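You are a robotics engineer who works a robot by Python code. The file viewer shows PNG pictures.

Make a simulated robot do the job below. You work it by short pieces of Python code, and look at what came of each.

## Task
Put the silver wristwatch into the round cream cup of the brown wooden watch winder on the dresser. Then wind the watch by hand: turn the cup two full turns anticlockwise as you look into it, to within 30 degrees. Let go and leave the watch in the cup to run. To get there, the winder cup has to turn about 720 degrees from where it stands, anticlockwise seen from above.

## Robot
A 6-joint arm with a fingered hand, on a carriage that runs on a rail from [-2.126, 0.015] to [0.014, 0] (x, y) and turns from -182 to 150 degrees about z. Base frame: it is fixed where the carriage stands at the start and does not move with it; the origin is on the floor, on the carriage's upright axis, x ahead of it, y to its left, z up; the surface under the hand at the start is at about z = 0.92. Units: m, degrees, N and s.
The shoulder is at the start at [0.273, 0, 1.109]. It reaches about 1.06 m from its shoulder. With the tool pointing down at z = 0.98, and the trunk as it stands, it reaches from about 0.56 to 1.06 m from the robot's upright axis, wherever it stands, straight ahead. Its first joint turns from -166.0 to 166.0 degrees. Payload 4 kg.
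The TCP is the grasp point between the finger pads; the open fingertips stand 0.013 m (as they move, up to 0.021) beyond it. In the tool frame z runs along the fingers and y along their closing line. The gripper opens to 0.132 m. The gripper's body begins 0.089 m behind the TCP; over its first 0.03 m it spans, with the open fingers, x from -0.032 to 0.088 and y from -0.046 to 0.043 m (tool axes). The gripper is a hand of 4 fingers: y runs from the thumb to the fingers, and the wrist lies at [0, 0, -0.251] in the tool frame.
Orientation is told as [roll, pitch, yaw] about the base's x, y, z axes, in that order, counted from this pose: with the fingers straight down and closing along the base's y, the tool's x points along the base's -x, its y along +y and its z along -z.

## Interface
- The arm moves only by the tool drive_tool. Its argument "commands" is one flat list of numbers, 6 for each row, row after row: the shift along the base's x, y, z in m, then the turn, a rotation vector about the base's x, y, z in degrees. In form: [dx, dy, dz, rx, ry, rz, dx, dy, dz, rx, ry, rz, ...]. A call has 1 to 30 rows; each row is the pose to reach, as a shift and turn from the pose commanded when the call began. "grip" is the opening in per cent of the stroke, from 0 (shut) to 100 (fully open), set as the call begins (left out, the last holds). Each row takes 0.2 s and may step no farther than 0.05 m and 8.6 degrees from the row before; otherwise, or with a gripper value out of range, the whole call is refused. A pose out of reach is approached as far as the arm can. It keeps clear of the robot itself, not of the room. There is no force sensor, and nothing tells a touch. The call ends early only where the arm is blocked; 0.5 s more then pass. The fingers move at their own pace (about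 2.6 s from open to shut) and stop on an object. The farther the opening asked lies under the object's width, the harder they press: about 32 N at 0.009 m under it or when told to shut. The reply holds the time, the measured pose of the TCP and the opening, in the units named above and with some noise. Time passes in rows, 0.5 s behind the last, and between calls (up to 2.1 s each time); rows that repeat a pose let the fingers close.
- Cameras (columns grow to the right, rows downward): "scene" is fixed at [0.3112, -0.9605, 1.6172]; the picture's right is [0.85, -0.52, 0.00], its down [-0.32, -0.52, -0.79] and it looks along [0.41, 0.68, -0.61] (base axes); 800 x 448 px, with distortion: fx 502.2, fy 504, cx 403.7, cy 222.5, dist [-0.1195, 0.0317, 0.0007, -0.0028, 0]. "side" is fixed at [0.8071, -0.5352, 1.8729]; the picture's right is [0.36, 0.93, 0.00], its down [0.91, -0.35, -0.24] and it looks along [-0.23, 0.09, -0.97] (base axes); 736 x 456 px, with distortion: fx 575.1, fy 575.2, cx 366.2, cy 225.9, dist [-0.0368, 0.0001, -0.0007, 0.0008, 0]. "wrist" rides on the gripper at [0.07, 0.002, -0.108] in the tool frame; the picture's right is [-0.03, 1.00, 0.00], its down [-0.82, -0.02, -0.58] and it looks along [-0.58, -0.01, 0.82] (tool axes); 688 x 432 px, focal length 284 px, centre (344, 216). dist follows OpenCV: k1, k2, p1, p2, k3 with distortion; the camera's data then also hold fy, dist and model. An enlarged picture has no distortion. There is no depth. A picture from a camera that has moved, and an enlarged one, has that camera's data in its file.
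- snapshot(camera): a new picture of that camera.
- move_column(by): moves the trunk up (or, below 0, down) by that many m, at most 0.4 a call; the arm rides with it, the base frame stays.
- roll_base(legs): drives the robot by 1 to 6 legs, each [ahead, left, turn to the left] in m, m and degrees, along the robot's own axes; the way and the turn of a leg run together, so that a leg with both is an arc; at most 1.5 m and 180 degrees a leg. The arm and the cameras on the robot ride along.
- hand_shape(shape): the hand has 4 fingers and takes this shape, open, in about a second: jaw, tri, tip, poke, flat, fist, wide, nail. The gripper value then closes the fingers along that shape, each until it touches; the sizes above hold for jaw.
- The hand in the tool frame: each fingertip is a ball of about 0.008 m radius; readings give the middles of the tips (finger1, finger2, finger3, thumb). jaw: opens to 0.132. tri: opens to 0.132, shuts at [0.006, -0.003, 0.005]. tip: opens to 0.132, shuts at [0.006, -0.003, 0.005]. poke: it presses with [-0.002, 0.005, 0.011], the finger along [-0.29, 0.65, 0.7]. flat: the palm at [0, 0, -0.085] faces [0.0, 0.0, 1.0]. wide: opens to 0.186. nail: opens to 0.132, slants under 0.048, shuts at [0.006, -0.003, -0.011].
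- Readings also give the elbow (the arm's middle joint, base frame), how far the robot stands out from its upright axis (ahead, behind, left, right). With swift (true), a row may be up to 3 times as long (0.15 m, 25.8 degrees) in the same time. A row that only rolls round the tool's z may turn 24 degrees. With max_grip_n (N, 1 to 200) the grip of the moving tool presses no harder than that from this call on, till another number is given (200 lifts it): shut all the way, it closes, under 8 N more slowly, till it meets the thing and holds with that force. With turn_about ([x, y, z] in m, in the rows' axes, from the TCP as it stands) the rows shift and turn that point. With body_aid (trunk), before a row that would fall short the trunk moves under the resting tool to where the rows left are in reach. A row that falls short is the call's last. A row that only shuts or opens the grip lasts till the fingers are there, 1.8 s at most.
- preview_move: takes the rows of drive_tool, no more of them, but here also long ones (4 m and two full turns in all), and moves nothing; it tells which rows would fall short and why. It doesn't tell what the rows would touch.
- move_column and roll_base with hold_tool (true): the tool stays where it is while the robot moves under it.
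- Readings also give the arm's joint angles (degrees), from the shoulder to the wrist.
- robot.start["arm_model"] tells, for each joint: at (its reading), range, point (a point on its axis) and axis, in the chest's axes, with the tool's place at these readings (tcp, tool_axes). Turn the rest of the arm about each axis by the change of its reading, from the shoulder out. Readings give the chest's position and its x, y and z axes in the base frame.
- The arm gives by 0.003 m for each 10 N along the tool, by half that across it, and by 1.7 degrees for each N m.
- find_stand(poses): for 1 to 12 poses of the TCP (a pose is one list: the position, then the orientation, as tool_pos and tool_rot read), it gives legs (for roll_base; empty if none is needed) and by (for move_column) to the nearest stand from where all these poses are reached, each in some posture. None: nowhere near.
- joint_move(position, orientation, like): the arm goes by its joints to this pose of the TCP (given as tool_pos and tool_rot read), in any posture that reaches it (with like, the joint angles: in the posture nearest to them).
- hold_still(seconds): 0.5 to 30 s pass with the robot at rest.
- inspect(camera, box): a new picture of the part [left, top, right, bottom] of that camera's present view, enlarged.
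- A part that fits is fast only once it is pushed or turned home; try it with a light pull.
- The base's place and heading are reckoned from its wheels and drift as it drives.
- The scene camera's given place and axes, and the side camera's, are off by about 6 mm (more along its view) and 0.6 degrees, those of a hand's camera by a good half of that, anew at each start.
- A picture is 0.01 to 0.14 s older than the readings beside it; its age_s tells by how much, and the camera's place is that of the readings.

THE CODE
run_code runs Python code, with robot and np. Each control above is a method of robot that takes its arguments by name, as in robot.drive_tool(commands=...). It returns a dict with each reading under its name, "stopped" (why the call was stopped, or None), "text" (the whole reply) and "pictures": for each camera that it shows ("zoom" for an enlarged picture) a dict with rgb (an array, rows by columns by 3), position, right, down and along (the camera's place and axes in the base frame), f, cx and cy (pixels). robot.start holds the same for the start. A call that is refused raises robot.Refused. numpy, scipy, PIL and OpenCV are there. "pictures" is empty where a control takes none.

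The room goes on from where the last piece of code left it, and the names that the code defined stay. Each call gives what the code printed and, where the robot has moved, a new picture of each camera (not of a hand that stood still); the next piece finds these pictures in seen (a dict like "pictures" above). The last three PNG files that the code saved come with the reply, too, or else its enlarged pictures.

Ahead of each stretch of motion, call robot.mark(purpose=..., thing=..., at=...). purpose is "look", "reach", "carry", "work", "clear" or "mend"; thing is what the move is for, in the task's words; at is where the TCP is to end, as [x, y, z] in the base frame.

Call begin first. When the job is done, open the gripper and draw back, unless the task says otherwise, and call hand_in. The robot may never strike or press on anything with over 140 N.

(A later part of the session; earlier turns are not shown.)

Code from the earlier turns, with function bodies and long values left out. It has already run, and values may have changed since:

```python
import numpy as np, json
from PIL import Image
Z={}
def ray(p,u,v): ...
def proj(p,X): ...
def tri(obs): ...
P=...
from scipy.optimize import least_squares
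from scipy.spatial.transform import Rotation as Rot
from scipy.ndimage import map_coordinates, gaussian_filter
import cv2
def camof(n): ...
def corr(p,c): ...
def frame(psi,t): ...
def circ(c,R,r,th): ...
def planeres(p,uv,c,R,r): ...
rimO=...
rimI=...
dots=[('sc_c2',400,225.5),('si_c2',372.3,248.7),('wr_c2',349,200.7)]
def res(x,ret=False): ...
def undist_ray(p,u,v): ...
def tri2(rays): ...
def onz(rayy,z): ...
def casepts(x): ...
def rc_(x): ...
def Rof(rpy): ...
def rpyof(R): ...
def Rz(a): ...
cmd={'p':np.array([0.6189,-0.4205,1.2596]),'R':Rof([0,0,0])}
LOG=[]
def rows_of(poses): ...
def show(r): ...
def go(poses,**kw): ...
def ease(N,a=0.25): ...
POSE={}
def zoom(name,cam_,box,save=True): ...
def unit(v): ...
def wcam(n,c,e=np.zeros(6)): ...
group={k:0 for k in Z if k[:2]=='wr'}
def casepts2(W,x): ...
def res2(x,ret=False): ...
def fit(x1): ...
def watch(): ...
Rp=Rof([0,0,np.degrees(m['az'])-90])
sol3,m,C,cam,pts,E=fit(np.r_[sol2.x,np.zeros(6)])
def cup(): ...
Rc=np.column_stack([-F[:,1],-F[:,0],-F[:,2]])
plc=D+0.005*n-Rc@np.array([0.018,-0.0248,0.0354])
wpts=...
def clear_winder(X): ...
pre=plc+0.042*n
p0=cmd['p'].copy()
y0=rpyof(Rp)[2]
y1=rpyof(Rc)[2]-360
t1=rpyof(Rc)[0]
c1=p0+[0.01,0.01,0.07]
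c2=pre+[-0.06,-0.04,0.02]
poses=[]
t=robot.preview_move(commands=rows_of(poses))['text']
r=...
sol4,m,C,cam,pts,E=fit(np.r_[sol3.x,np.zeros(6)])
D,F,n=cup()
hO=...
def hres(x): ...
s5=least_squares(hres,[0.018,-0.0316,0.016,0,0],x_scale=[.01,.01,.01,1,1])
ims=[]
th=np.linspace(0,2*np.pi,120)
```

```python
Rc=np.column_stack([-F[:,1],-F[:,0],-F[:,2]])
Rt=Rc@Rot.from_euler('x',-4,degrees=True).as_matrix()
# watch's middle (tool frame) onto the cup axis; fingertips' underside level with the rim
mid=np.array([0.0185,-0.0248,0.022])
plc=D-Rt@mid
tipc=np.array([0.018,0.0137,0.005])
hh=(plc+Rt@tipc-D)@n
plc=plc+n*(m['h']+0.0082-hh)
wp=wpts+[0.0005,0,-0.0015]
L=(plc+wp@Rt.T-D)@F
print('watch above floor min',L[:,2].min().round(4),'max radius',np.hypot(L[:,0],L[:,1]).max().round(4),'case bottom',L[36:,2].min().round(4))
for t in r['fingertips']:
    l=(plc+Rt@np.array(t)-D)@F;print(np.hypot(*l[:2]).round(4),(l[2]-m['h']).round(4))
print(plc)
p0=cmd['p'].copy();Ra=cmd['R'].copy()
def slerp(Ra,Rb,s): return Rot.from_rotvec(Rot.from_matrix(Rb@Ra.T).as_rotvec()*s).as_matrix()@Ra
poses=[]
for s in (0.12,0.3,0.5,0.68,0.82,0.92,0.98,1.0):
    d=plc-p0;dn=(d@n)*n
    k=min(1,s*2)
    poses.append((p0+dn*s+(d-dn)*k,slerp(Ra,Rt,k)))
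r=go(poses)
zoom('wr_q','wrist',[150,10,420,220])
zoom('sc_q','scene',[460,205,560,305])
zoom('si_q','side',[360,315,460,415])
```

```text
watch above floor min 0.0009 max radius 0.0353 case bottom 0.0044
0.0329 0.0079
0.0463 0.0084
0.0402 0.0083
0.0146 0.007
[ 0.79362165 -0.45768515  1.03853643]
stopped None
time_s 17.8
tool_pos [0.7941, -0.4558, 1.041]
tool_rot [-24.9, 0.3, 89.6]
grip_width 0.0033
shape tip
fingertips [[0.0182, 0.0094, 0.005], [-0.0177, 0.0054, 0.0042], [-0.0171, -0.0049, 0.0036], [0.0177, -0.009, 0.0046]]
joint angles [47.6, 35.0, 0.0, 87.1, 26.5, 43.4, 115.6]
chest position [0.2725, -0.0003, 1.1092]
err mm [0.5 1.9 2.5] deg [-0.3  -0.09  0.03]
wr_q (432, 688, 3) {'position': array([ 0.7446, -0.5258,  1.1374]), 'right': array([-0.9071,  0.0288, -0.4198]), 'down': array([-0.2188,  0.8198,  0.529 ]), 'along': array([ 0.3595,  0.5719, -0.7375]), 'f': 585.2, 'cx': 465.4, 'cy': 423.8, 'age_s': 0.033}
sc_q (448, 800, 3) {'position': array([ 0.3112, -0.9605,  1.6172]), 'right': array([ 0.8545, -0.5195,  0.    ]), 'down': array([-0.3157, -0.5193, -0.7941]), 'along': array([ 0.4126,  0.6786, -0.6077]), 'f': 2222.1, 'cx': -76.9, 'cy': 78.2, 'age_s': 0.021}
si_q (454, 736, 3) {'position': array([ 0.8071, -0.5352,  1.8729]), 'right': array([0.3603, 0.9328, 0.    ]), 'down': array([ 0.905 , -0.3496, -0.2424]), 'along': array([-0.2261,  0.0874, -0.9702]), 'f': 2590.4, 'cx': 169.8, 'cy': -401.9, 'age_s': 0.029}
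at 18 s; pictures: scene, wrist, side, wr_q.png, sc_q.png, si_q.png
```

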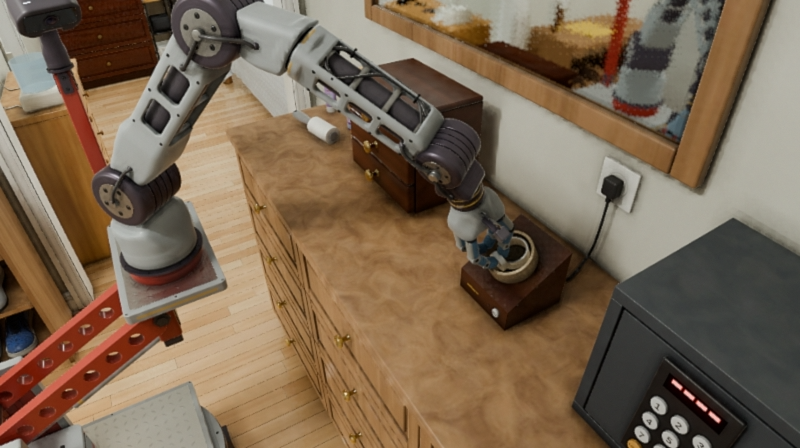

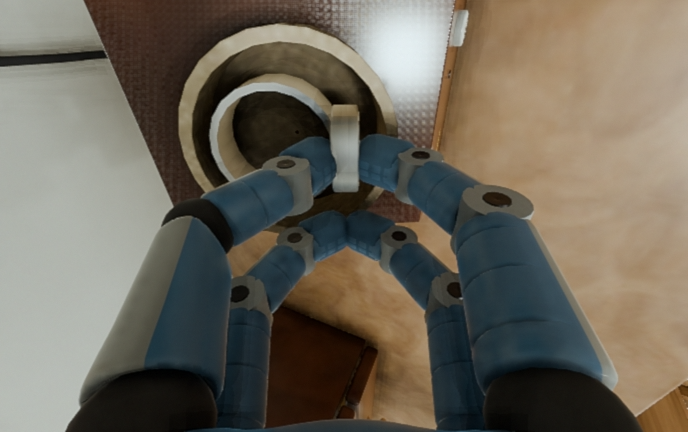

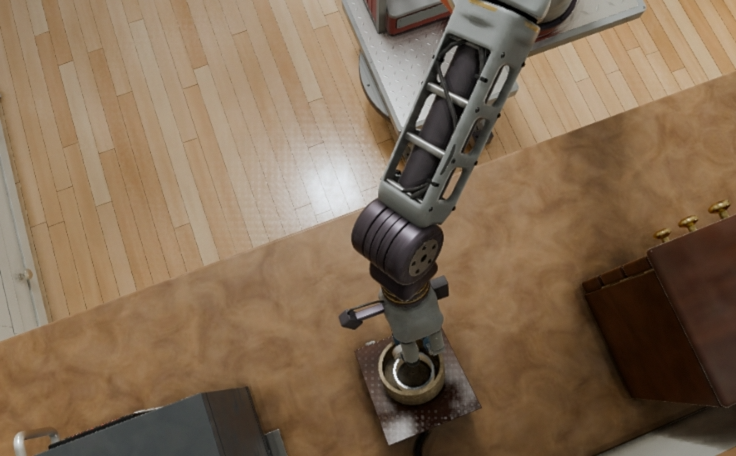

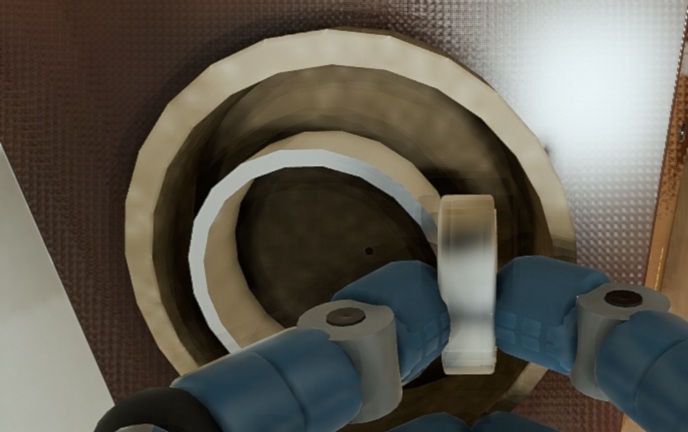

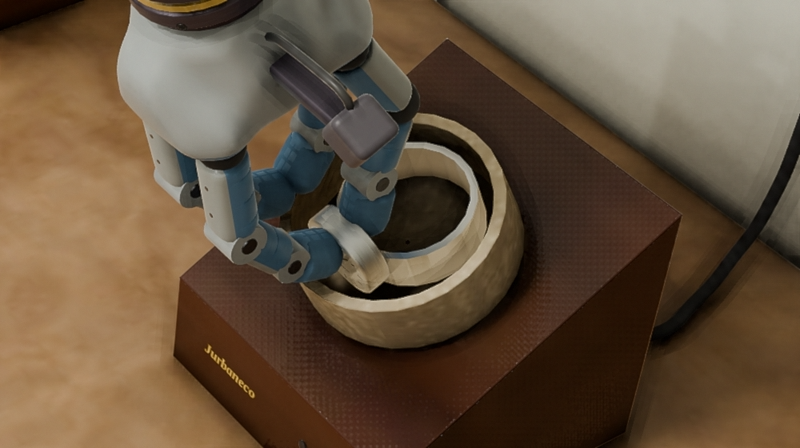

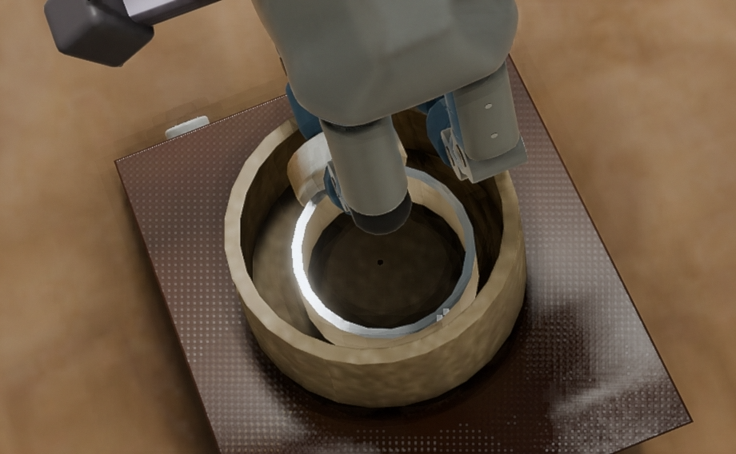

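```python
robot.mark(purpose='clear',thing='silver wristwatch',at=[float(v) for v in cmd['p']+0.018*n])
p1=cmd['p']+0.0025*n
r=go([(p1,Rt),(p1,Rt)],grip=17)
zoom('wr_r','wrist',[150,10,420,220])
zoom('sc_r','scene',[460,205,560,305])
zoom('si_r','side',[360,315,460,415])
```

```text
stopped None
time_s 18.6
tool_pos [0.7939, -0.4579, 1.0406]
tool_rot [-24.9, 0.3, 89.6]
grip_width 0.0088
shape tip
fingertips [[0.0172, 0.0133, 0.0058], [-0.0184, 0.0081, 0.004], [-0.0179, -0.0077, 0.0036], [0.0184, -0.0123, 0.0056]]
joint angles [47.7, 34.9, 0.0, 87.0, 26.4, 43.6, 115.7]
chest position [0.2725, -0.0003, 1.1093]
err mm [ 1.5 -0.2 -0.1] deg [-0.3  -0.09  0.03]
wr_r (432, 688, 3) {'position': array([ 0.7437, -0.5258,  1.1388]), 'right': array([-0.907 ,  0.0295, -0.4201]), 'down': array([-0.2188,  0.8193,  0.5299]), 'along': array([ 0.3598,  0.5726, -0.7366]), 'f': 585.2, 'cx': 465.4, 'cy': 423.8, 'age_s': 0.02}
sc_r (448, 800, 3) {'position': array([ 0.3112, -0.9605,  1.6172]), 'right': array([ 0.8545, -0.5195,  0.    ]), 'down': array([-0.3157, -0.5193, -0.7941]), 'along': array([ 0.4126,  0.6786, -0.6077]), 'f': 2222.1, 'cx': -76.9, 'cy': 78.2, 'age_s': 0.04}
si_r (454, 736, 3) {'position': array([ 0.8071, -0.5352,  1.8729]), 'right': array([0.3603, 0.9328, 0.    ]), 'down': array([ 0.905 , -0.3496, -0.2424]), 'along': array([-0.2261,  0.0874, -0.9702]), 'f': 2590.4, 'cx': 169.8, 'cy': -401.9, 'age_s': 0.048}
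at 19 s; pictures: scene, wrist, side, wr_r.png, sc_r.png, si_r.png
```

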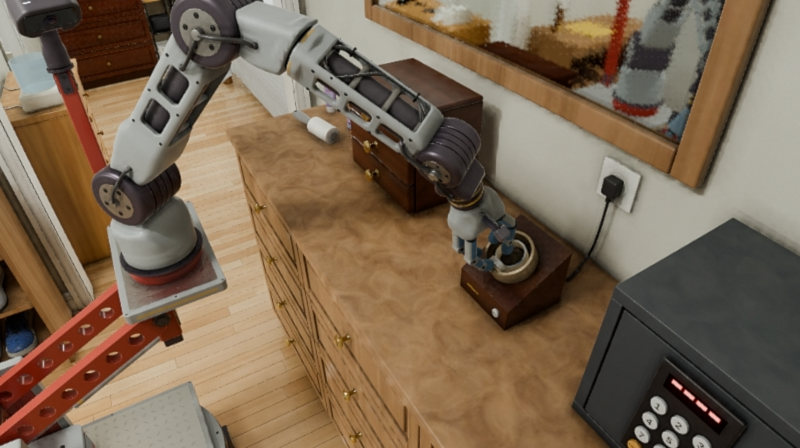

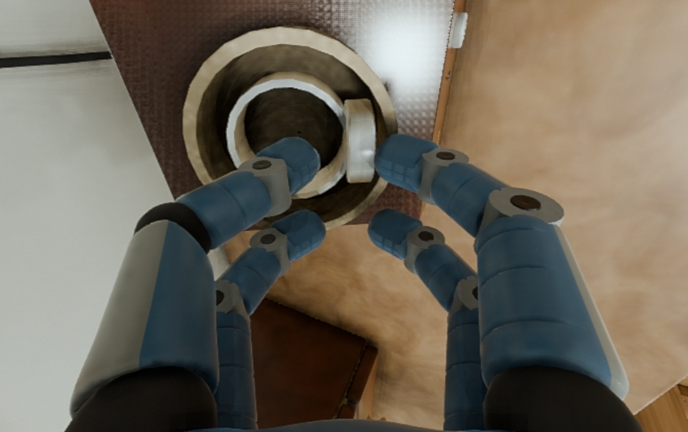

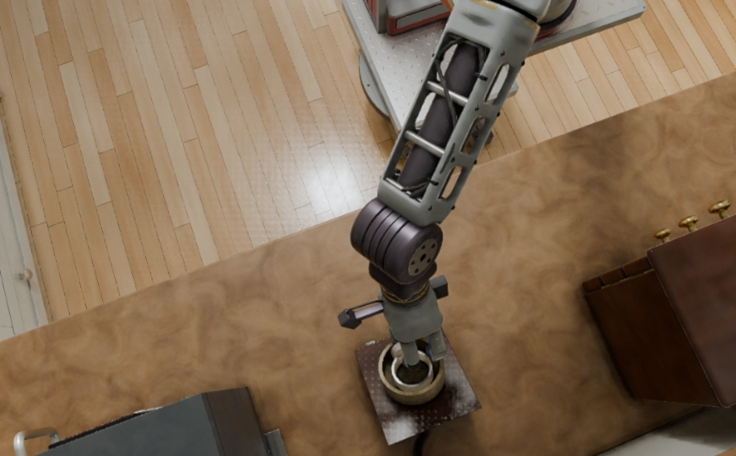

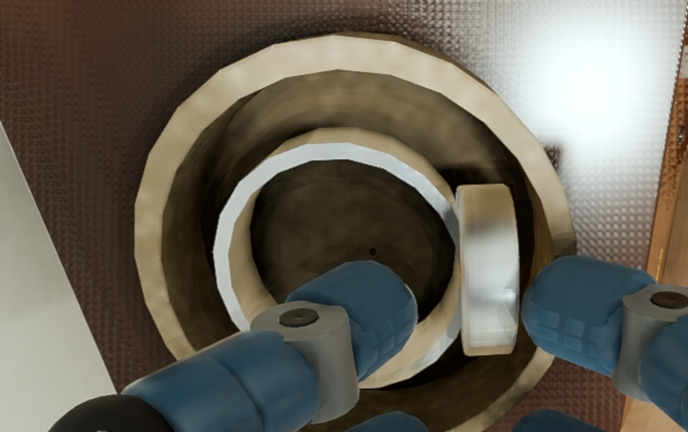

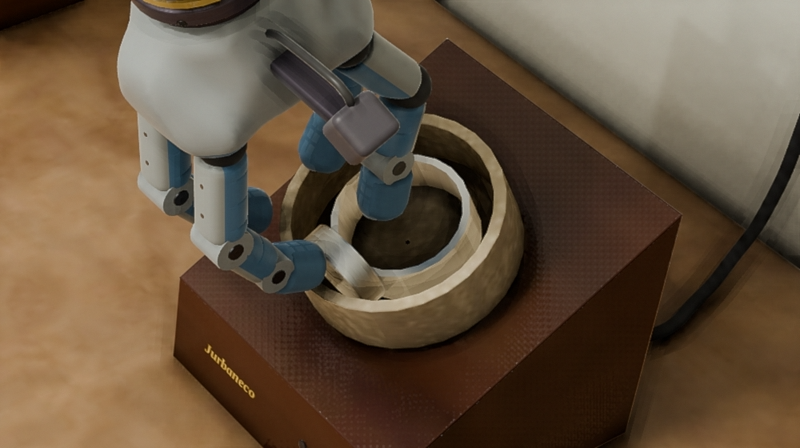

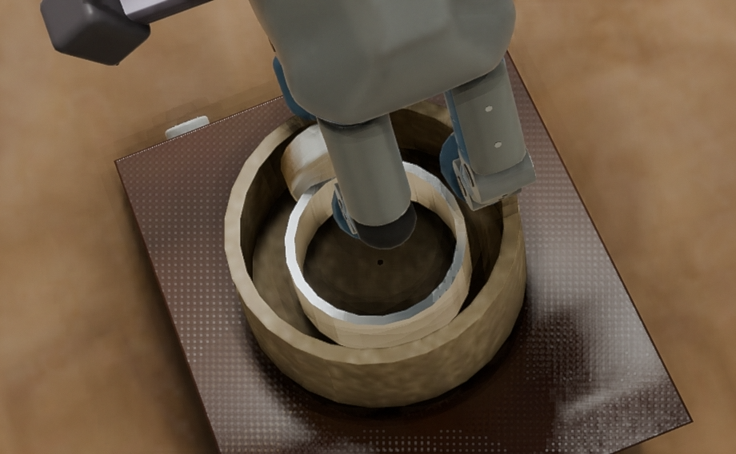

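```python
def camk(k): return wcam(k,C[2]) if k[:2]=='wr' else corr(Z[k],C[camof(k)])
def ringfit(hO,show_=True):
    def f(x):
        Rw=F@Rot.from_rotvec([x[3],x[4],0]).as_matrix()
        return np.concatenate([planeres(camk(k),uv,D+F@x[:3],Rw,m['wro']) for k,uv in hO.items()])*1000
    s=least_squares(f,[0,0,0.02,0,0],x_scale=[.01,.01,.01,1,1]);print('ring top in cup frame',s.x[:3].round(4),np.degrees(s.x[3:]).round(1),s.fun.round(1))
    ims=[]
    for k in hO:
        im=Z[k]['rgb'].copy()
        Rw=F@Rot.from_rotvec([s.x[3],s.x[4],0]).as_matrix()
        for X in (circ(D+m['h']*n,F,m['Ro'],th),circ(D+m['h']*n,F,m['Ri'],th),D[None],circ(D+F@s.x[:3],Rw,m['wro'],th)):
            for u,v in proj(camk(k),X): cv2.circle(im,(int(round(u)),int(round(v))),1,(255,0,0),-1)
        ims.append(im[:432,:688])
    Image.fromarray(np.vstack(ims)).save('ov.png')
    return s.x
ringfit({'wr_r':[(213,252),(218,213),(238,179),(268,154),(306,143),(347,143),(386,155),(421,178),(448,211),(220,294),(238,328),(385,386),(420,372),(447,344)],
'si_r':[(285,240),(292,275),(320,308),(370,323),(420,311),(452,279),(461,240),(451,200),(425,172),(295,205)],
'sc_r':[(420,156),(448,166),(466,190),(469,220),(456,249),(428,271),(393,280),(331,215),(340,190)]})
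```

```text
ring top in cup frame [ 0.0024 -0.0004  0.0201] [ 1.4 -2. ] [ 0.2  0.5  0.5  0.4 -0.3 -0.8 -1.3 -1.7 -2.   0.1 -0.   0.3  0.3 -0.7
 -0.  -0.5 -0.6 -0.5  0.  -0.3 -1.4 -1.3 -0.6  0.5 -1.2 -0.7 -0.6 -0.
  0.6  0.6  0.8  0.3  0.5]
at 19 s; pictures: ov.png
```

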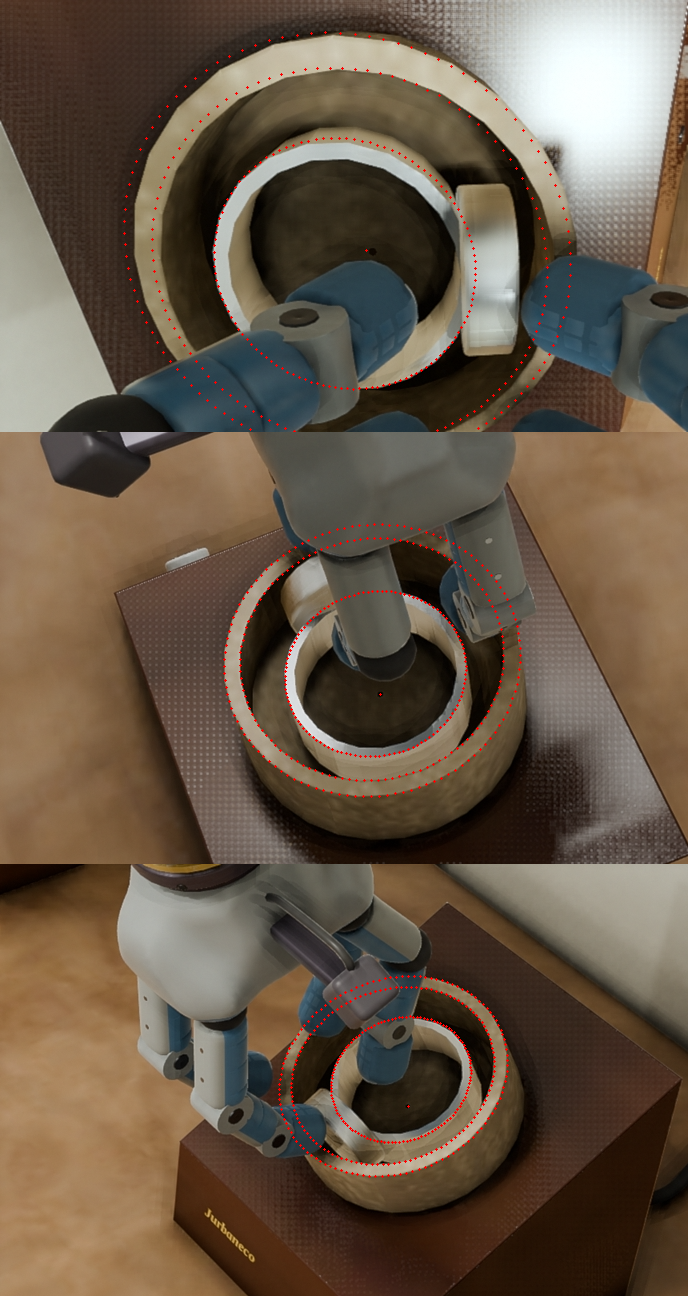

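```python
hovc=D+(m['h']+0.027)*n
robot.mark(purpose='reach',thing='round cream cup of the watch winder',at=[float(v) for v in D+(m['h']-0.007)*n])
p0=cmd['p'].copy();d=hovc-p0;dn=(d@n)*n;print(d@n)
poses=[(p0+dn*a+(d-dn)*b,slerp(Rt,Rc,b)) for a,b in((0.35,0),(0.75,0.0),(1,0.1),(1.05,0.3),(1.05,0.55),(1.03,0.8),(1,0.95),(1,1))]
r=go(poses,grip=85)
zoom('wr_s','wrist',[210,50,480,270])
zoom('sc_s','scene',[460,205,560,305])
zoom('si_s','side',[360,315,460,415])
```

```text
0.012267843438995311
stopped None
time_s 21.1
tool_pos [0.807, -0.4758, 1.0627]
tool_rot [-28.7, 0.0, 89.6]
grip_width 0.1121
shape tip
fingertips [[0.0179, 0.0643, 0.0061], [-0.0175, 0.0643, 0.0059], [-0.0179, -0.0635, 0.006], [0.0179, -0.0645, 0.0052]]
joint angles [49.0, 35.9, 0.0, 83.0, 30.3, 45.4, 112.8]
chest position [0.2725, -0.0003, 1.1093]
err mm [0.3 0.5 0. ] deg [0.   0.1  0.03]
wr_s (432, 688, 3) {'position': array([ 0.7525, -0.5461,  1.1578]), 'right': array([-0.8759,  0.0295, -0.4815]), 'down': array([-0.2549,  0.8192,  0.5138]), 'along': array([ 0.4096,  0.5728, -0.71  ]), 'f': 558.6, 'cx': 342.0, 'cy': 326.0, 'age_s': 0.033}
sc_s (448, 800, 3) {'position': array([ 0.3112, -0.9605,  1.6172]), 'right': array([ 0.8545, -0.5195,  0.    ]), 'down': array([-0.3157, -0.5193, -0.7941]), 'along': array([ 0.4126,  0.6786, -0.6077]), 'f': 2222.1, 'cx': -76.9, 'cy': 78.2, 'age_s': 0.02}
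si_s (454, 736, 3) {'position': array([ 0.8071, -0.5352,  1.8729]), 'right': array([0.3603, 0.9328, 0.    ]), 'down': array([ 0.905 , -0.3496, -0.2424]), 'along': array([-0.2261,  0.0874, -0.9702]), 'f': 2590.4, 'cx': 169.8, 'cy': -401.9, 'age_s': 0.028}
at 21 s; pictures: scene, wrist, side, wr_s.png, sc_s.png, si_s.png
```

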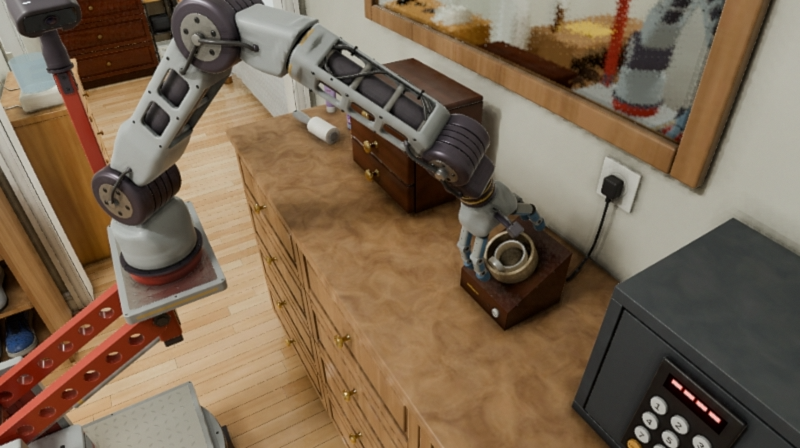

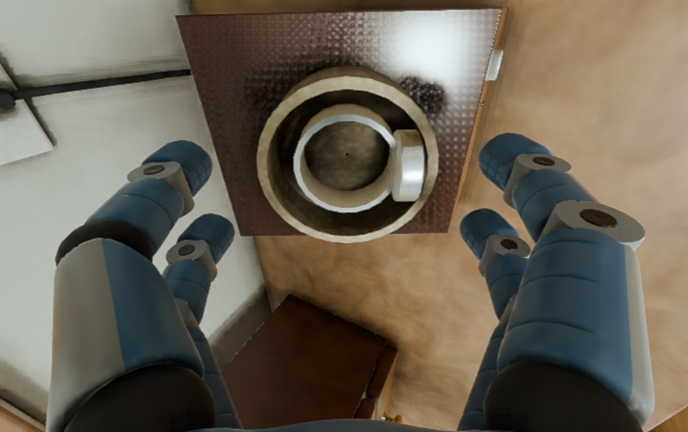

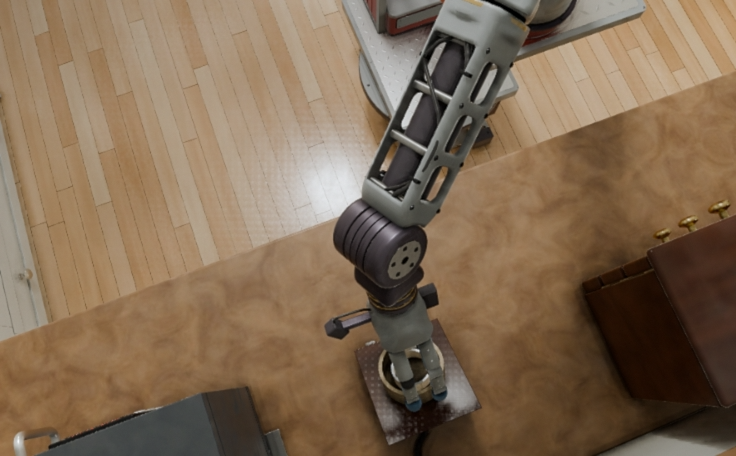

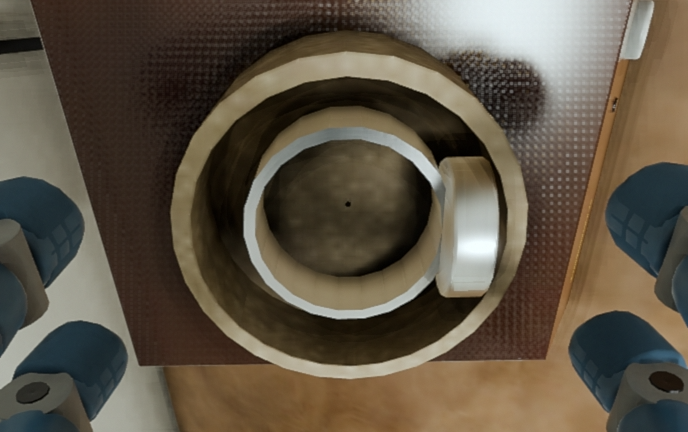

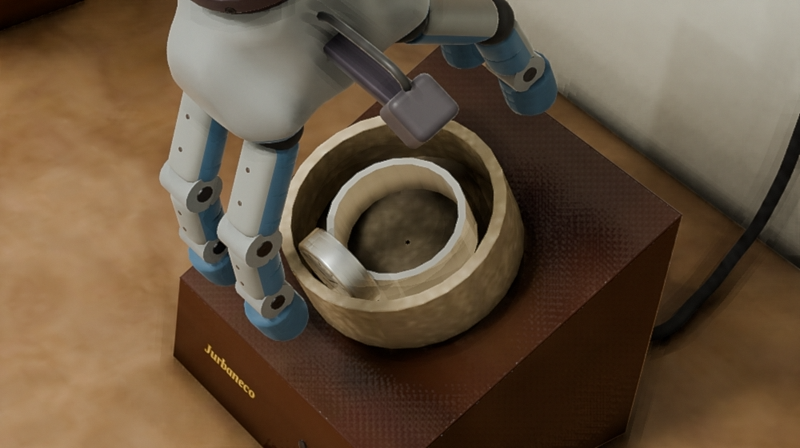

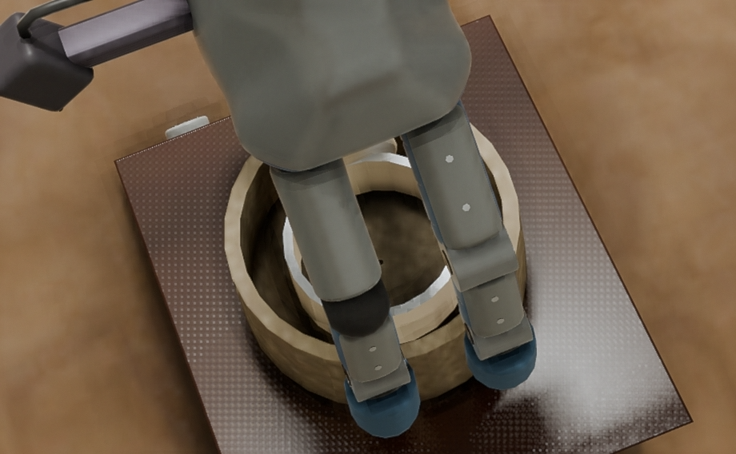

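```python
rimO['wr_s']=[(171,218),(178,171),(199,127),(230,91),(268,66),(312,53),(358,51),(403,59),(445,79),(482,108),(510,149),(526,195),(526,243),(511,290),(481,331),(438,361),(385,376),(326,378),(271,365),(222,335),(190,295),(174,255)]
rimI['wr_s']=[(191,217),(198,176),(216,140),(244,109),(278,87),(316,78),(357,76),(397,83),(433,100),(466,126),(491,160),(506,199),(506,243),(493,284),(467,321),(428,349),(382,364),(330,365),(280,352),(238,325),(208,288),(194,252)]
dots.append(('wr_s',348,204))
group['wr_s']=4
P['b-'].append(('wr_s0',176,16));P['f-'].append(('wr_s0',502,9))
P['b+'].append(('wr_s',139,366));P['f+'].append(('wr_s',546,360))
Z['wr_s0']=seen['wrist'];POSE['wr_s0']=POSE['wr_s'];group['wr_s0']=4
sol5,m,C,cam,pts,E=fit(np.r_[sol4.x,np.zeros(6)])
D,F,n=cup()
print('cup floor in tool',(cmd['R'].T@(D-cmd['p'])).round(4), 'rim',(cmd['R'].T@(D+m['h']*n-cmd['p'])).round(4))
NA=720
ang=np.arange(NA)*2*np.pi/NA
def unwrap(k,kind,q=None):
    q=q or (cam[k] if k in cam else camk(k))
    g=np.log(Z[k]['rgb'].astype(float).mean(2)+5)
    if kind=='floor': rows=[(rr,0) for rr in np.arange(0.004,0.0205,0.0005)]
    if kind=='floorall': rows=[(rr,0) for rr in np.arange(0.004,0.038,0.0005)]
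    if kind=='wall': rows=[(m['Ro'],z) for z in np.arange(-0.001,0.0245,0.0005)]
    if kind=='rim': rows=[(rr,m['h']) for rr in np.arange(0.0428,0.0459,0.0005)]
    out=[];vis=[]
    for rr,z in rows:
        X=circ(D+z*n,F,rr,ang);uv=proj(q,X)
        out.append(map_coordinates(g,[uv[:,1],uv[:,0]],order=1,mode='nearest'))
        v=q['position']-X;v/=np.linalg.norm(v,axis=1)[:,None]
        if kind=='wall': vis.append(((X-D-z*n)/rr*v).sum(1)>0.25)
        else: vis.append(np.ones(NA,bool))
    return np.array(out),np.array(vis)
def hp(a): return gaussian_filter(a,(1,2),mode=('nearest','wrap'))-gaussian_filter(a,(6,14),mode=('nearest','wrap'))
def match(a,va,b,vb,minn=1500):
    a=np.clip(hp(a),-.08,.08)*va;b=np.clip(hp(b),-.08,.08)*vb
    f=lambda x,y: np.fft.irfft((np.conj(np.fft.rfft(x,axis=1))*np.fft.rfft(y,axis=1)).sum(0),NA)
    N=f(va*1.,vb*1.)
    c=f(a,b)/np.sqrt(np.maximum(f(a*a,vb*1.)*f(va*1.,b*b),1e-9));c[N<minn]=0
    i=c.argmax();c2=c.copy();c2[(np.arange(-16,17)+i)%NA]=0
    return round(((i*360/NA+180)%360)-180,1),round(float(c[i]),2),round(float(c2.max()),2),round(((c2.argmax()*360/NA+180)%360)-180,1)
ref=unwrap('wr_c2','floor')
for k in('si_c2','sc_c2','wr_p','wr_s','sc_s'): print(k,match(*ref,*unwrap(k,'floor')))
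refw=unwrap('sc_c2','wall');print('wall',match(*refw,*unwrap('sc_s','wall')))
refr=unwrap('wr_c2','rim');print('rim',match(*refr,*unwrap('wr_s','rim')))
```

```text
{'Dx': (0.8319, 0.001), 'Dy': (-0.4763, 0.0005), 'Dz': (1.0158, 0.0022), 'psi': (-0.0059, 0.0028), 't': (0.5005, 0.0034), 'h': (0.0269, 0.0004), 'Ro': (0.0468, 0.0002), 'Ri': (0.0416, 0.0002), 'hb': (0.0045, 0.0009), 'hf': (0.009, 0.0005), 'w': (0.0693, 0.0003), 'lf': (0.0755, 0.0004), 'lb': (0.0823, 0.0004), 'zt': (0.9246, 0.0025), 'wx': (0.6096, 0.0005), 'wy': (-0.5873, 0.0005), 'wz': (0.9437, 0.0023), 'wro': (0.0288, 0.0001), 'wri': (0.0256, 0.0001), 'az': (-1.3194, 0.0073), 'r0': (0.026, 0.0002), 'th': (0.0112, 0.0002), 'rc': (0.0187, 0.0001), 'zc': (-0.0009, 0.0003), 'off': (0.0, 0.0002)}
[ -0.34026465  28.67932474 -75.59686047]
[[-0.0061 -0.0069  0.0078]
 [-0.0017 -0.0003  0.0053]
 [-0.0021 -0.0012  0.0009]]
[[ 0.47  0.06  0.19]
 [-0.14  0.2  -0.05]
 [ 0.   -0.05 -0.19]]
[[ 0.0002  0.     -0.0011]
 [-0.0002 -0.0003  0.001 ]
 [ 0.0002  0.0005  0.0005]
 [-0.0007  0.     -0.0002]
 [ 0.0006 -0.0001 -0.0005]]
[[ 0.09 -0.04 -0.  ]
 [ 0.01  0.03  0.  ]
 [ 0.03 -0.    0.01]
 [-0.    0.01 -0.01]
 [-0.06 -0.04  0.02]]
0.6275890063365407 3.4005712710763887
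cup floor in tool [-0.0002  0.0005  0.0532] rim [-0.0002  0.0004  0.0263]
si_c2 (np.float64(0.0), 0.97, 0.28, np.float64(8.5))
sc_c2 (np.float64(0.0), 0.92, 0.28, np.float64(-8.5))
wr_p (np.float64(0.0), 0.34, 0.21, np.float64(56.5))
wr_s (np.float64(0.0), 0.5, 0.18, np.float64(8.5))
sc_s (np.float64(0.5), 0.4, 0.21, np.float64(9.0))
wall (np.float64(0.0), 0.86, 0.29, np.float64(-81.0))
rim (np.float64(0.0), 0.45, 0.17, np.float64(-63.0))
at 21 s; pictures: none, as the robot has not moved
```

```python
Rc=np.column_stack([-F[:,1],-F[:,0],-F[:,2]])
G=D+(m['h']-0.0065)*n
def Rn(a): return Rot.from_rotvec(n*np.radians(a)).as_matrix()@Rc
print(robot.preview_move(commands=rows_of([(G,Rc)]+[(G,Rn(a)) for a in np.arange(20,261,20)]))['text'])
p0=cmd['p'].copy()
r=go([(p0+(G-p0)*s,Rc) for s in (0.2,0.5,0.8,1.0)],grip=78)
r=go([(G,Rc)],grip=55,max_grip_n=15)
zoom('wr_t','wrist',[190,70,500,330])
zoom('sc_t','scene',[460,205,560,305])
zoom('si_t','side',[360,315,460,415])
```

```text
would fall short: row 10, 11, 12, 13, 14 (row 10: joint 6 at its end (1 is at the shoulder); short by 0.001 m and 119.0 degrees; another posture of the arm reaches the last pose; with body_aid the robot looks for a place from which the rows are in reach)
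fingertips at the last pose, as now bent (base frame): [[0.82, -0.41, 1.025], [0.851, -0.416, 1.042], [0.831, -0.542, 1.032], [0.799, -0.536, 1.015]]
stopped None
time_s 22.2
tool_pos [0.8235, -0.4761, 1.0339]
tool_rot [-28.7, 0.0, 89.6]
grip_width 0.1003
shape tip
fingertips [[0.018, 0.0579, 0.0059], [-0.0179, 0.0578, 0.0053], [-0.0175, -0.0575, 0.0054], [0.0184, -0.0598, 0.0062]]
joint angles [47.9, 39.0, 0.0, 81.9, 31.2, 43.1, 112.4]
chest position [0.2726, -0.0003, 1.1092]
err mm [1.4 0.1 0.2] deg [-0.   -0.02 -0.06]
stopped None
time_s 23.5
tool_pos [0.822, -0.478, 1.0334]
tool_rot [-28.7, -0.1, 89.6]
grip_width 0.0808
shape tip
fingertips [[0.0184, 0.0479, 0.0062], [-0.0177, 0.0493, 0.0055], [-0.0172, -0.0494, 0.0047], [0.0187, -0.0467, 0.0064]]
joint angles [48.0, 39.0, 0.0, 82.1, 31.2, 43.1, 112.3]
chest position [0.2725, -0.0003, 1.1093]
err mm [-0.1 -1.8 -0.3] deg [ 0.1  -0.02 -0.06]
wr_t (432, 688, 3) {'position': array([ 0.7683, -0.5454,  1.1275]), 'right': array([-0.8769,  0.0317, -0.4796]), 'down': array([-0.2524,  0.8188,  0.5156]), 'along': array([ 0.4091,  0.5732, -0.71  ]), 'f': 472.6, 'cx': 342.3, 'cy': 242.6, 'age_s': 0.049}
sc_t (448, 800, 3) {'position': array([ 0.3112, -0.9605,  1.6172]), 'right': array([ 0.8545, -0.5195,  0.    ]), 'down': array([-0.3157, -0.5193, -0.7941]), 'along': array([ 0.4126,  0.6786, -0.6077]), 'f': 2222.1, 'cx': -76.9, 'cy': 78.2, 'age_s': 0.036}
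si_t (454, 736, 3) {'position': array([ 0.8071, -0.5352,  1.8729]), 'right': array([0.3603, 0.9328, 0.    ]), 'down': array([ 0.905 , -0.3496, -0.2424]), 'along': array([-0.2261,  0.0874, -0.9702]), 'f': 2590.4, 'cx': 169.8, 'cy': -401.9, 'age_s': 0.044}
at 24 s; pictures: scene, wrist, side, wr_t.png, sc_t.png, si_t.png
```

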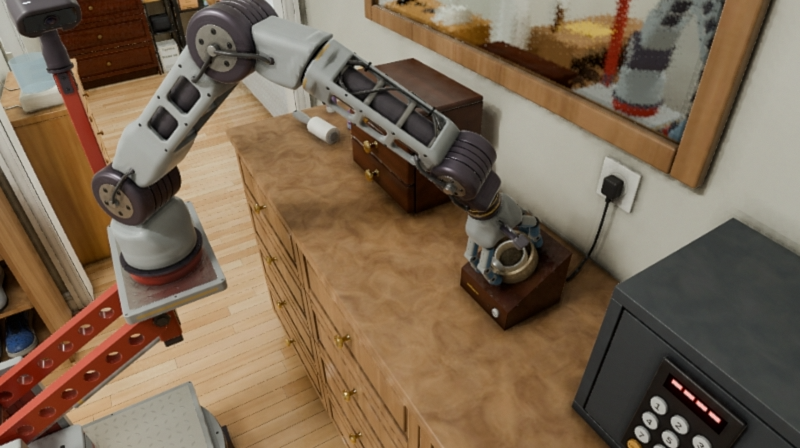

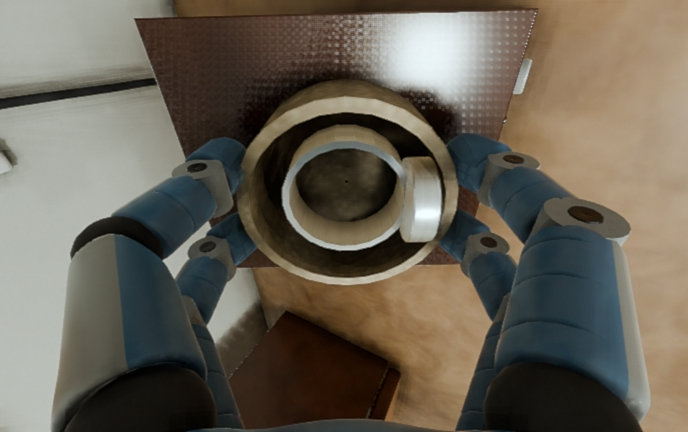

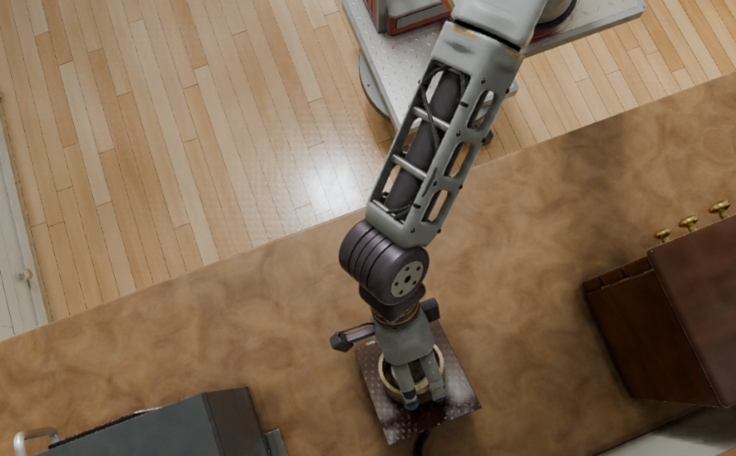

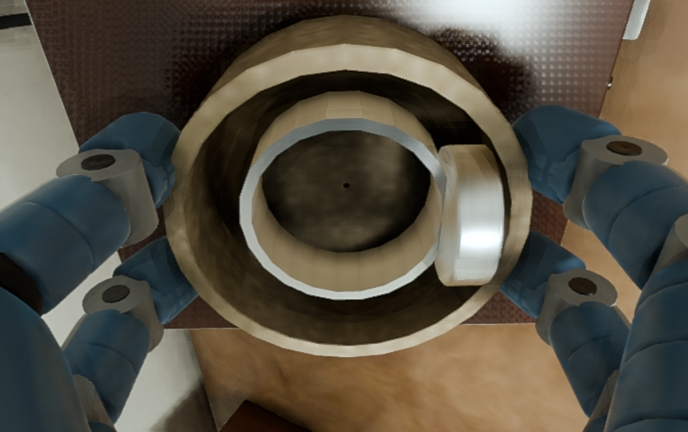

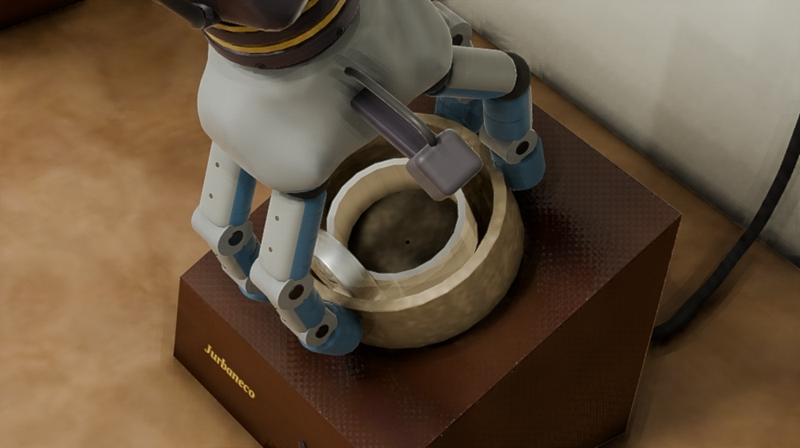

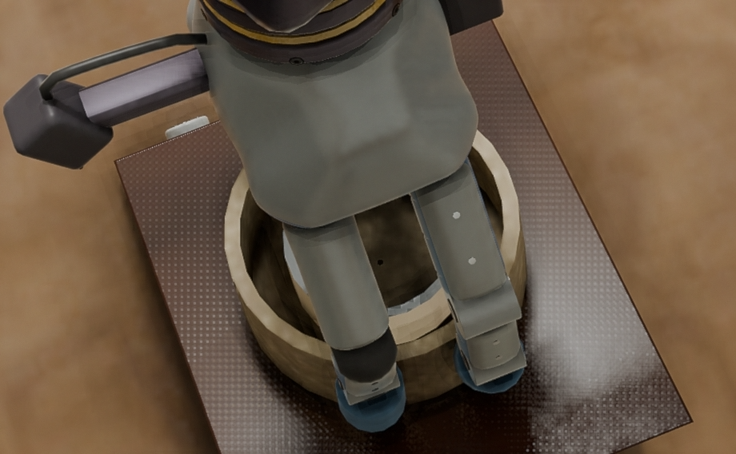

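```python
roll={'a':0.0}
def roll_rows(angs): return [float(round(v,4)) for a in angs for v in [0,0,0,*(n*(a-roll['a']))]]
def do_roll(angs,**kw):
    r=robot.drive_tool(commands=roll_rows(angs),**kw)
    roll['a']=float(angs[-1]);cmd['R']=Rn(roll['a']);LOG.append(r);show(r)
    print('err mm',((np.array(r['tool_pos'])-cmd['p'])*1000).round(1),'deg',Rot.from_matrix(Rof(r['tool_rot'])@cmd['R'].T).as_rotvec(degrees=True).round(2))
    return r
def cupangle(tag):
    zoom('wr_'+tag,'wrist',[190,70,500,330]);zoom('sc_'+tag,'scene',[460,205,560,305]);zoom('si_'+tag,'side',[360,315,460,415])
    k='wr_'+tag;g=Z[k]['rgb'].astype(float).mean(2)
    u,v=proj(camk(k),D);u=int(u);v=int(v)
    w=gaussian_filter(g,1.2)-gaussian_filter(g,5);w=w[v-18:v+19,u-18:u+19];j=np.unravel_index(w.argmin(),w.shape)
    print('dot',u-18+j[1],v-18+j[0],'predicted',proj(camk(k),D).round(1))
    q=dict(camk(k));du=np.array([u-18+j[1],v-18+j[0]])-proj(q,D);q['cx']+=du[0];q['cy']+=du[1]
    print('floor wrist',match(*ref,*unwrap(k,'floor',q)))
    print('floor scene',match(*ref,*unwrap('sc_'+tag,'floor')))
    print('rim wrist',match(*refr,*unwrap(k,'rim',q)))
    print('wall scene',match(*refw,*unwrap('sc_'+tag,'wall')))
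t=robot.preview_move(commands=roll_rows(np.arange(20,261,20)))['text'];print(t)
if 'every row is in reach' in t:
    robot.mark(purpose='work',thing='round cream cup of the watch winder',at=[float(v) for v in G])
    r=do_roll([3,9,17,25,33,40])
    cupangle('u')
```

```text
every row is in reach
fingertips at the last pose, as now bent (base frame): [[0.817, -0.426, 1.024], [0.848, -0.431, 1.042], [0.833, -0.527, 1.034], [0.802, -0.519, 1.015]]
stopped None
time_s 25.1
tool_pos [0.8225, -0.4775, 1.0335]
tool_rot [-22.8, 18.2, 125.9]
grip_width 0.0799
shape tip
fingertips [[0.0174, 0.0469, 0.005], [-0.0177, 0.0493, 0.0055], [-0.0172, -0.0494, 0.0047], [0.0187, -0.0467, 0.0064]]
joint angles [48.0, 38.9, 0.0, 82.3, 31.7, 42.8, 71.9]
chest position [0.2724, -0.0004, 1.1093]
err mm [ 0.4 -1.3 -0.2] deg [-0.15 -0.19 -0.1 ]
wr_u (432, 688, 3) {'position': array([ 0.8076, -0.5319,  1.15  ]), 'right': array([-0.6892, -0.6185, -0.3774]), 'down': array([-0.7198,  0.6441,  0.2589]), 'along': array([ 0.0829,  0.4501, -0.8891]), 'f': 472.6, 'cx': 342.3, 'cy': 242.6, 'age_s': 0.049}
sc_u (448, 800, 3) {'position': array([ 0.3112, -0.9605,  1.6172]), 'right': array([ 0.8545, -0.5195,  0.    ]), 'down': array([-0.3157, -0.5193, -0.7941]), 'along': array([ 0.4126,  0.6786, -0.6077]), 'f': 2222.1, 'cx': -76.9, 'cy': 78.2, 'age_s': 0.036}
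si_u (454, 736, 3) {'position': array([ 0.8071, -0.5352,  1.8729]), 'right': array([0.3603, 0.9328, 0.    ]), 'down': array([ 0.905 , -0.3496, -0.2424]), 'along': array([-0.2261,  0.0874, -0.9702]), 'f': 2590.4, 'cx': 169.8, 'cy': -401.9, 'age_s': 0.044}
dot 346 185 predicted [345.6 181.6]
floor wrist (np.float64(39.5), 0.44, 0.15, np.float64(-52.0))
floor scene (np.float64(41.0), 0.22, 0.15, np.float64(-5.5))
rim wrist (np.float64(39.5), 0.33, 0.12, np.float64(-111.5))
wall scene (np.float64(98.0), 0.3, 0.3, np.float64(39.0))
at 25 s; pictures: scene, wrist, side, wr_u.png, sc_u.png, si_u.png
```

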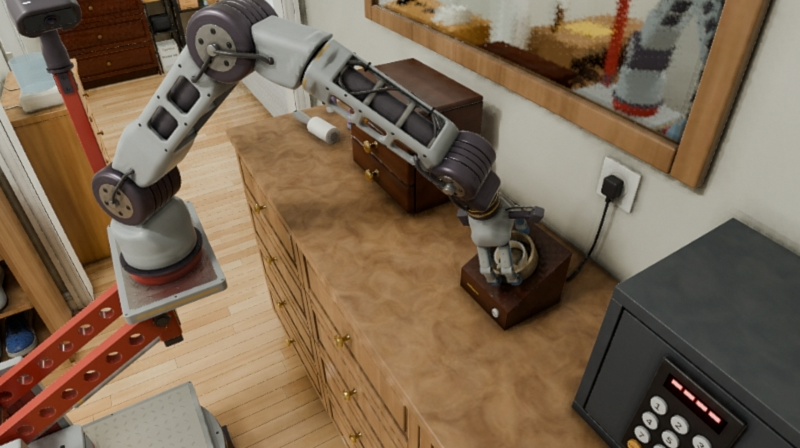

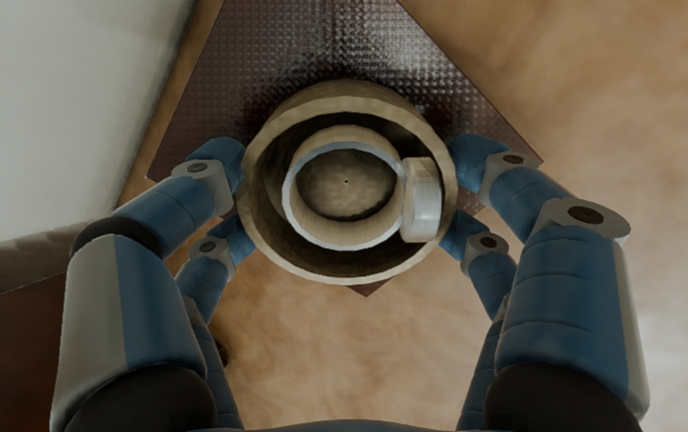

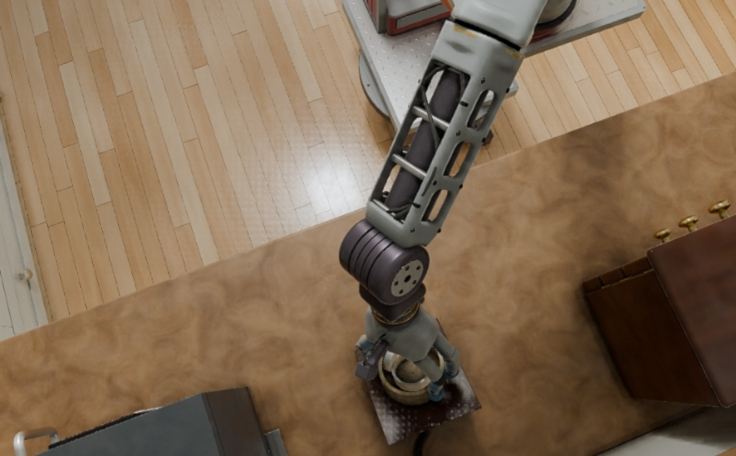

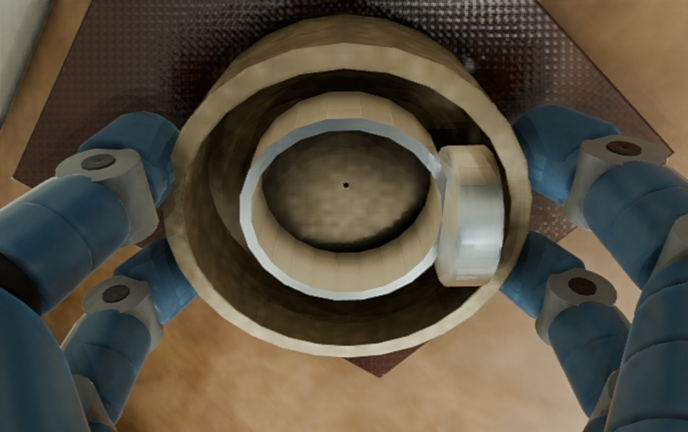

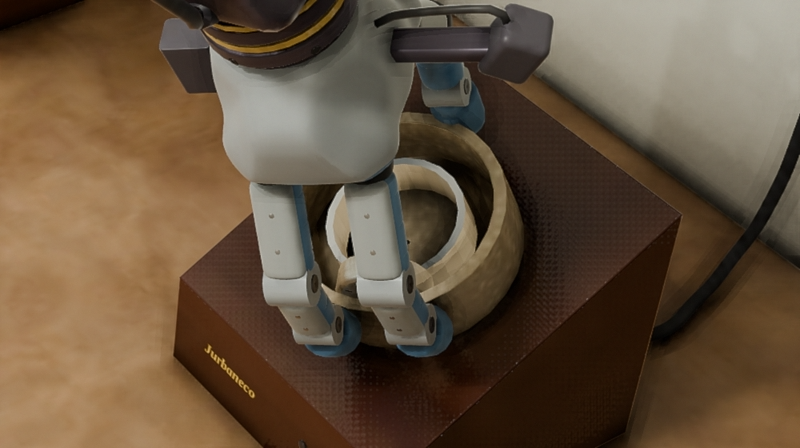

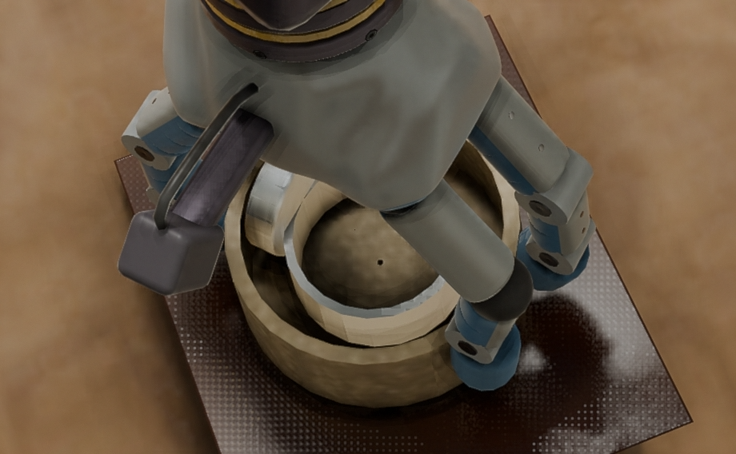

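```python
angs=40+200*ease(20,0.15);print(np.diff(angs).max())
r=do_roll(angs)
cupangle('v')
```

```text
11.173184357541913
stopped None
time_s 29.6
tool_pos [0.8209, -0.4754, 1.0324]
tool_rot [15.2, -24.5, -33.4]
grip_width 0.08
shape tip
fingertips [[0.0174, 0.0469, 0.005], [-0.0175, 0.0478, 0.0046], [-0.0172, -0.0494, 0.0047], [0.0196, -0.0479, 0.0054]]
joint angles [47.9, 38.8, 0.0, 82.5, 31.2, 43.0, -127.9]
chest position [0.2725, -0.0001, 1.1093]
err mm [-1.2  0.8 -1.3] deg [-0.04  0.1   0.25]
wr_v (432, 688, 3) {'position': array([ 0.7168, -0.4385,  1.0994]), 'right': array([0.4593, 0.8533, 0.2472]), 'down': array([ 0.3356, -0.4243,  0.841 ]), 'along': array([ 0.8224, -0.3032, -0.4813]), 'f': 472.6, 'cx': 342.3, 'cy': 242.6, 'age_s': 0.048}
sc_v (448, 800, 3) {'position': array([ 0.3112, -0.9605,  1.6172]), 'right': array([ 0.8545, -0.5195,  0.    ]), 'down': array([-0.3157, -0.5193, -0.7941]), 'along': array([ 0.4126,  0.6786, -0.6077]), 'f': 2222.1, 'cx': -76.9, 'cy': 78.2, 'age_s': 0.036}
si_v (454, 736, 3) {'position': array([ 0.8071, -0.5352,  1.8729]), 'right': array([0.3603, 0.9328, 0.    ]), 'down': array([ 0.905 , -0.3496, -0.2424]), 'along': array([-0.2261,  0.0874, -0.9702]), 'f': 2590.4, 'cx': 169.8, 'cy': -401.9, 'age_s': 0.043}
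dot 344 184 predicted [345.6 181.6]
floor wrist (np.float64(-120.0), 0.32, 0.18, np.float64(176.0))
floor scene (np.float64(-121.0), 0.17, 0.11, np.float64(-173.0))
rim wrist (np.float64(-120.5), 0.52, 0.17, np.float64(-57.5))
wall scene (np.float64(101.0), 0.32, 0.28, np.float64(87.0))
at 30 s; pictures: scene, wrist, side, wr_v.png, sc_v.png, si_v.png
```

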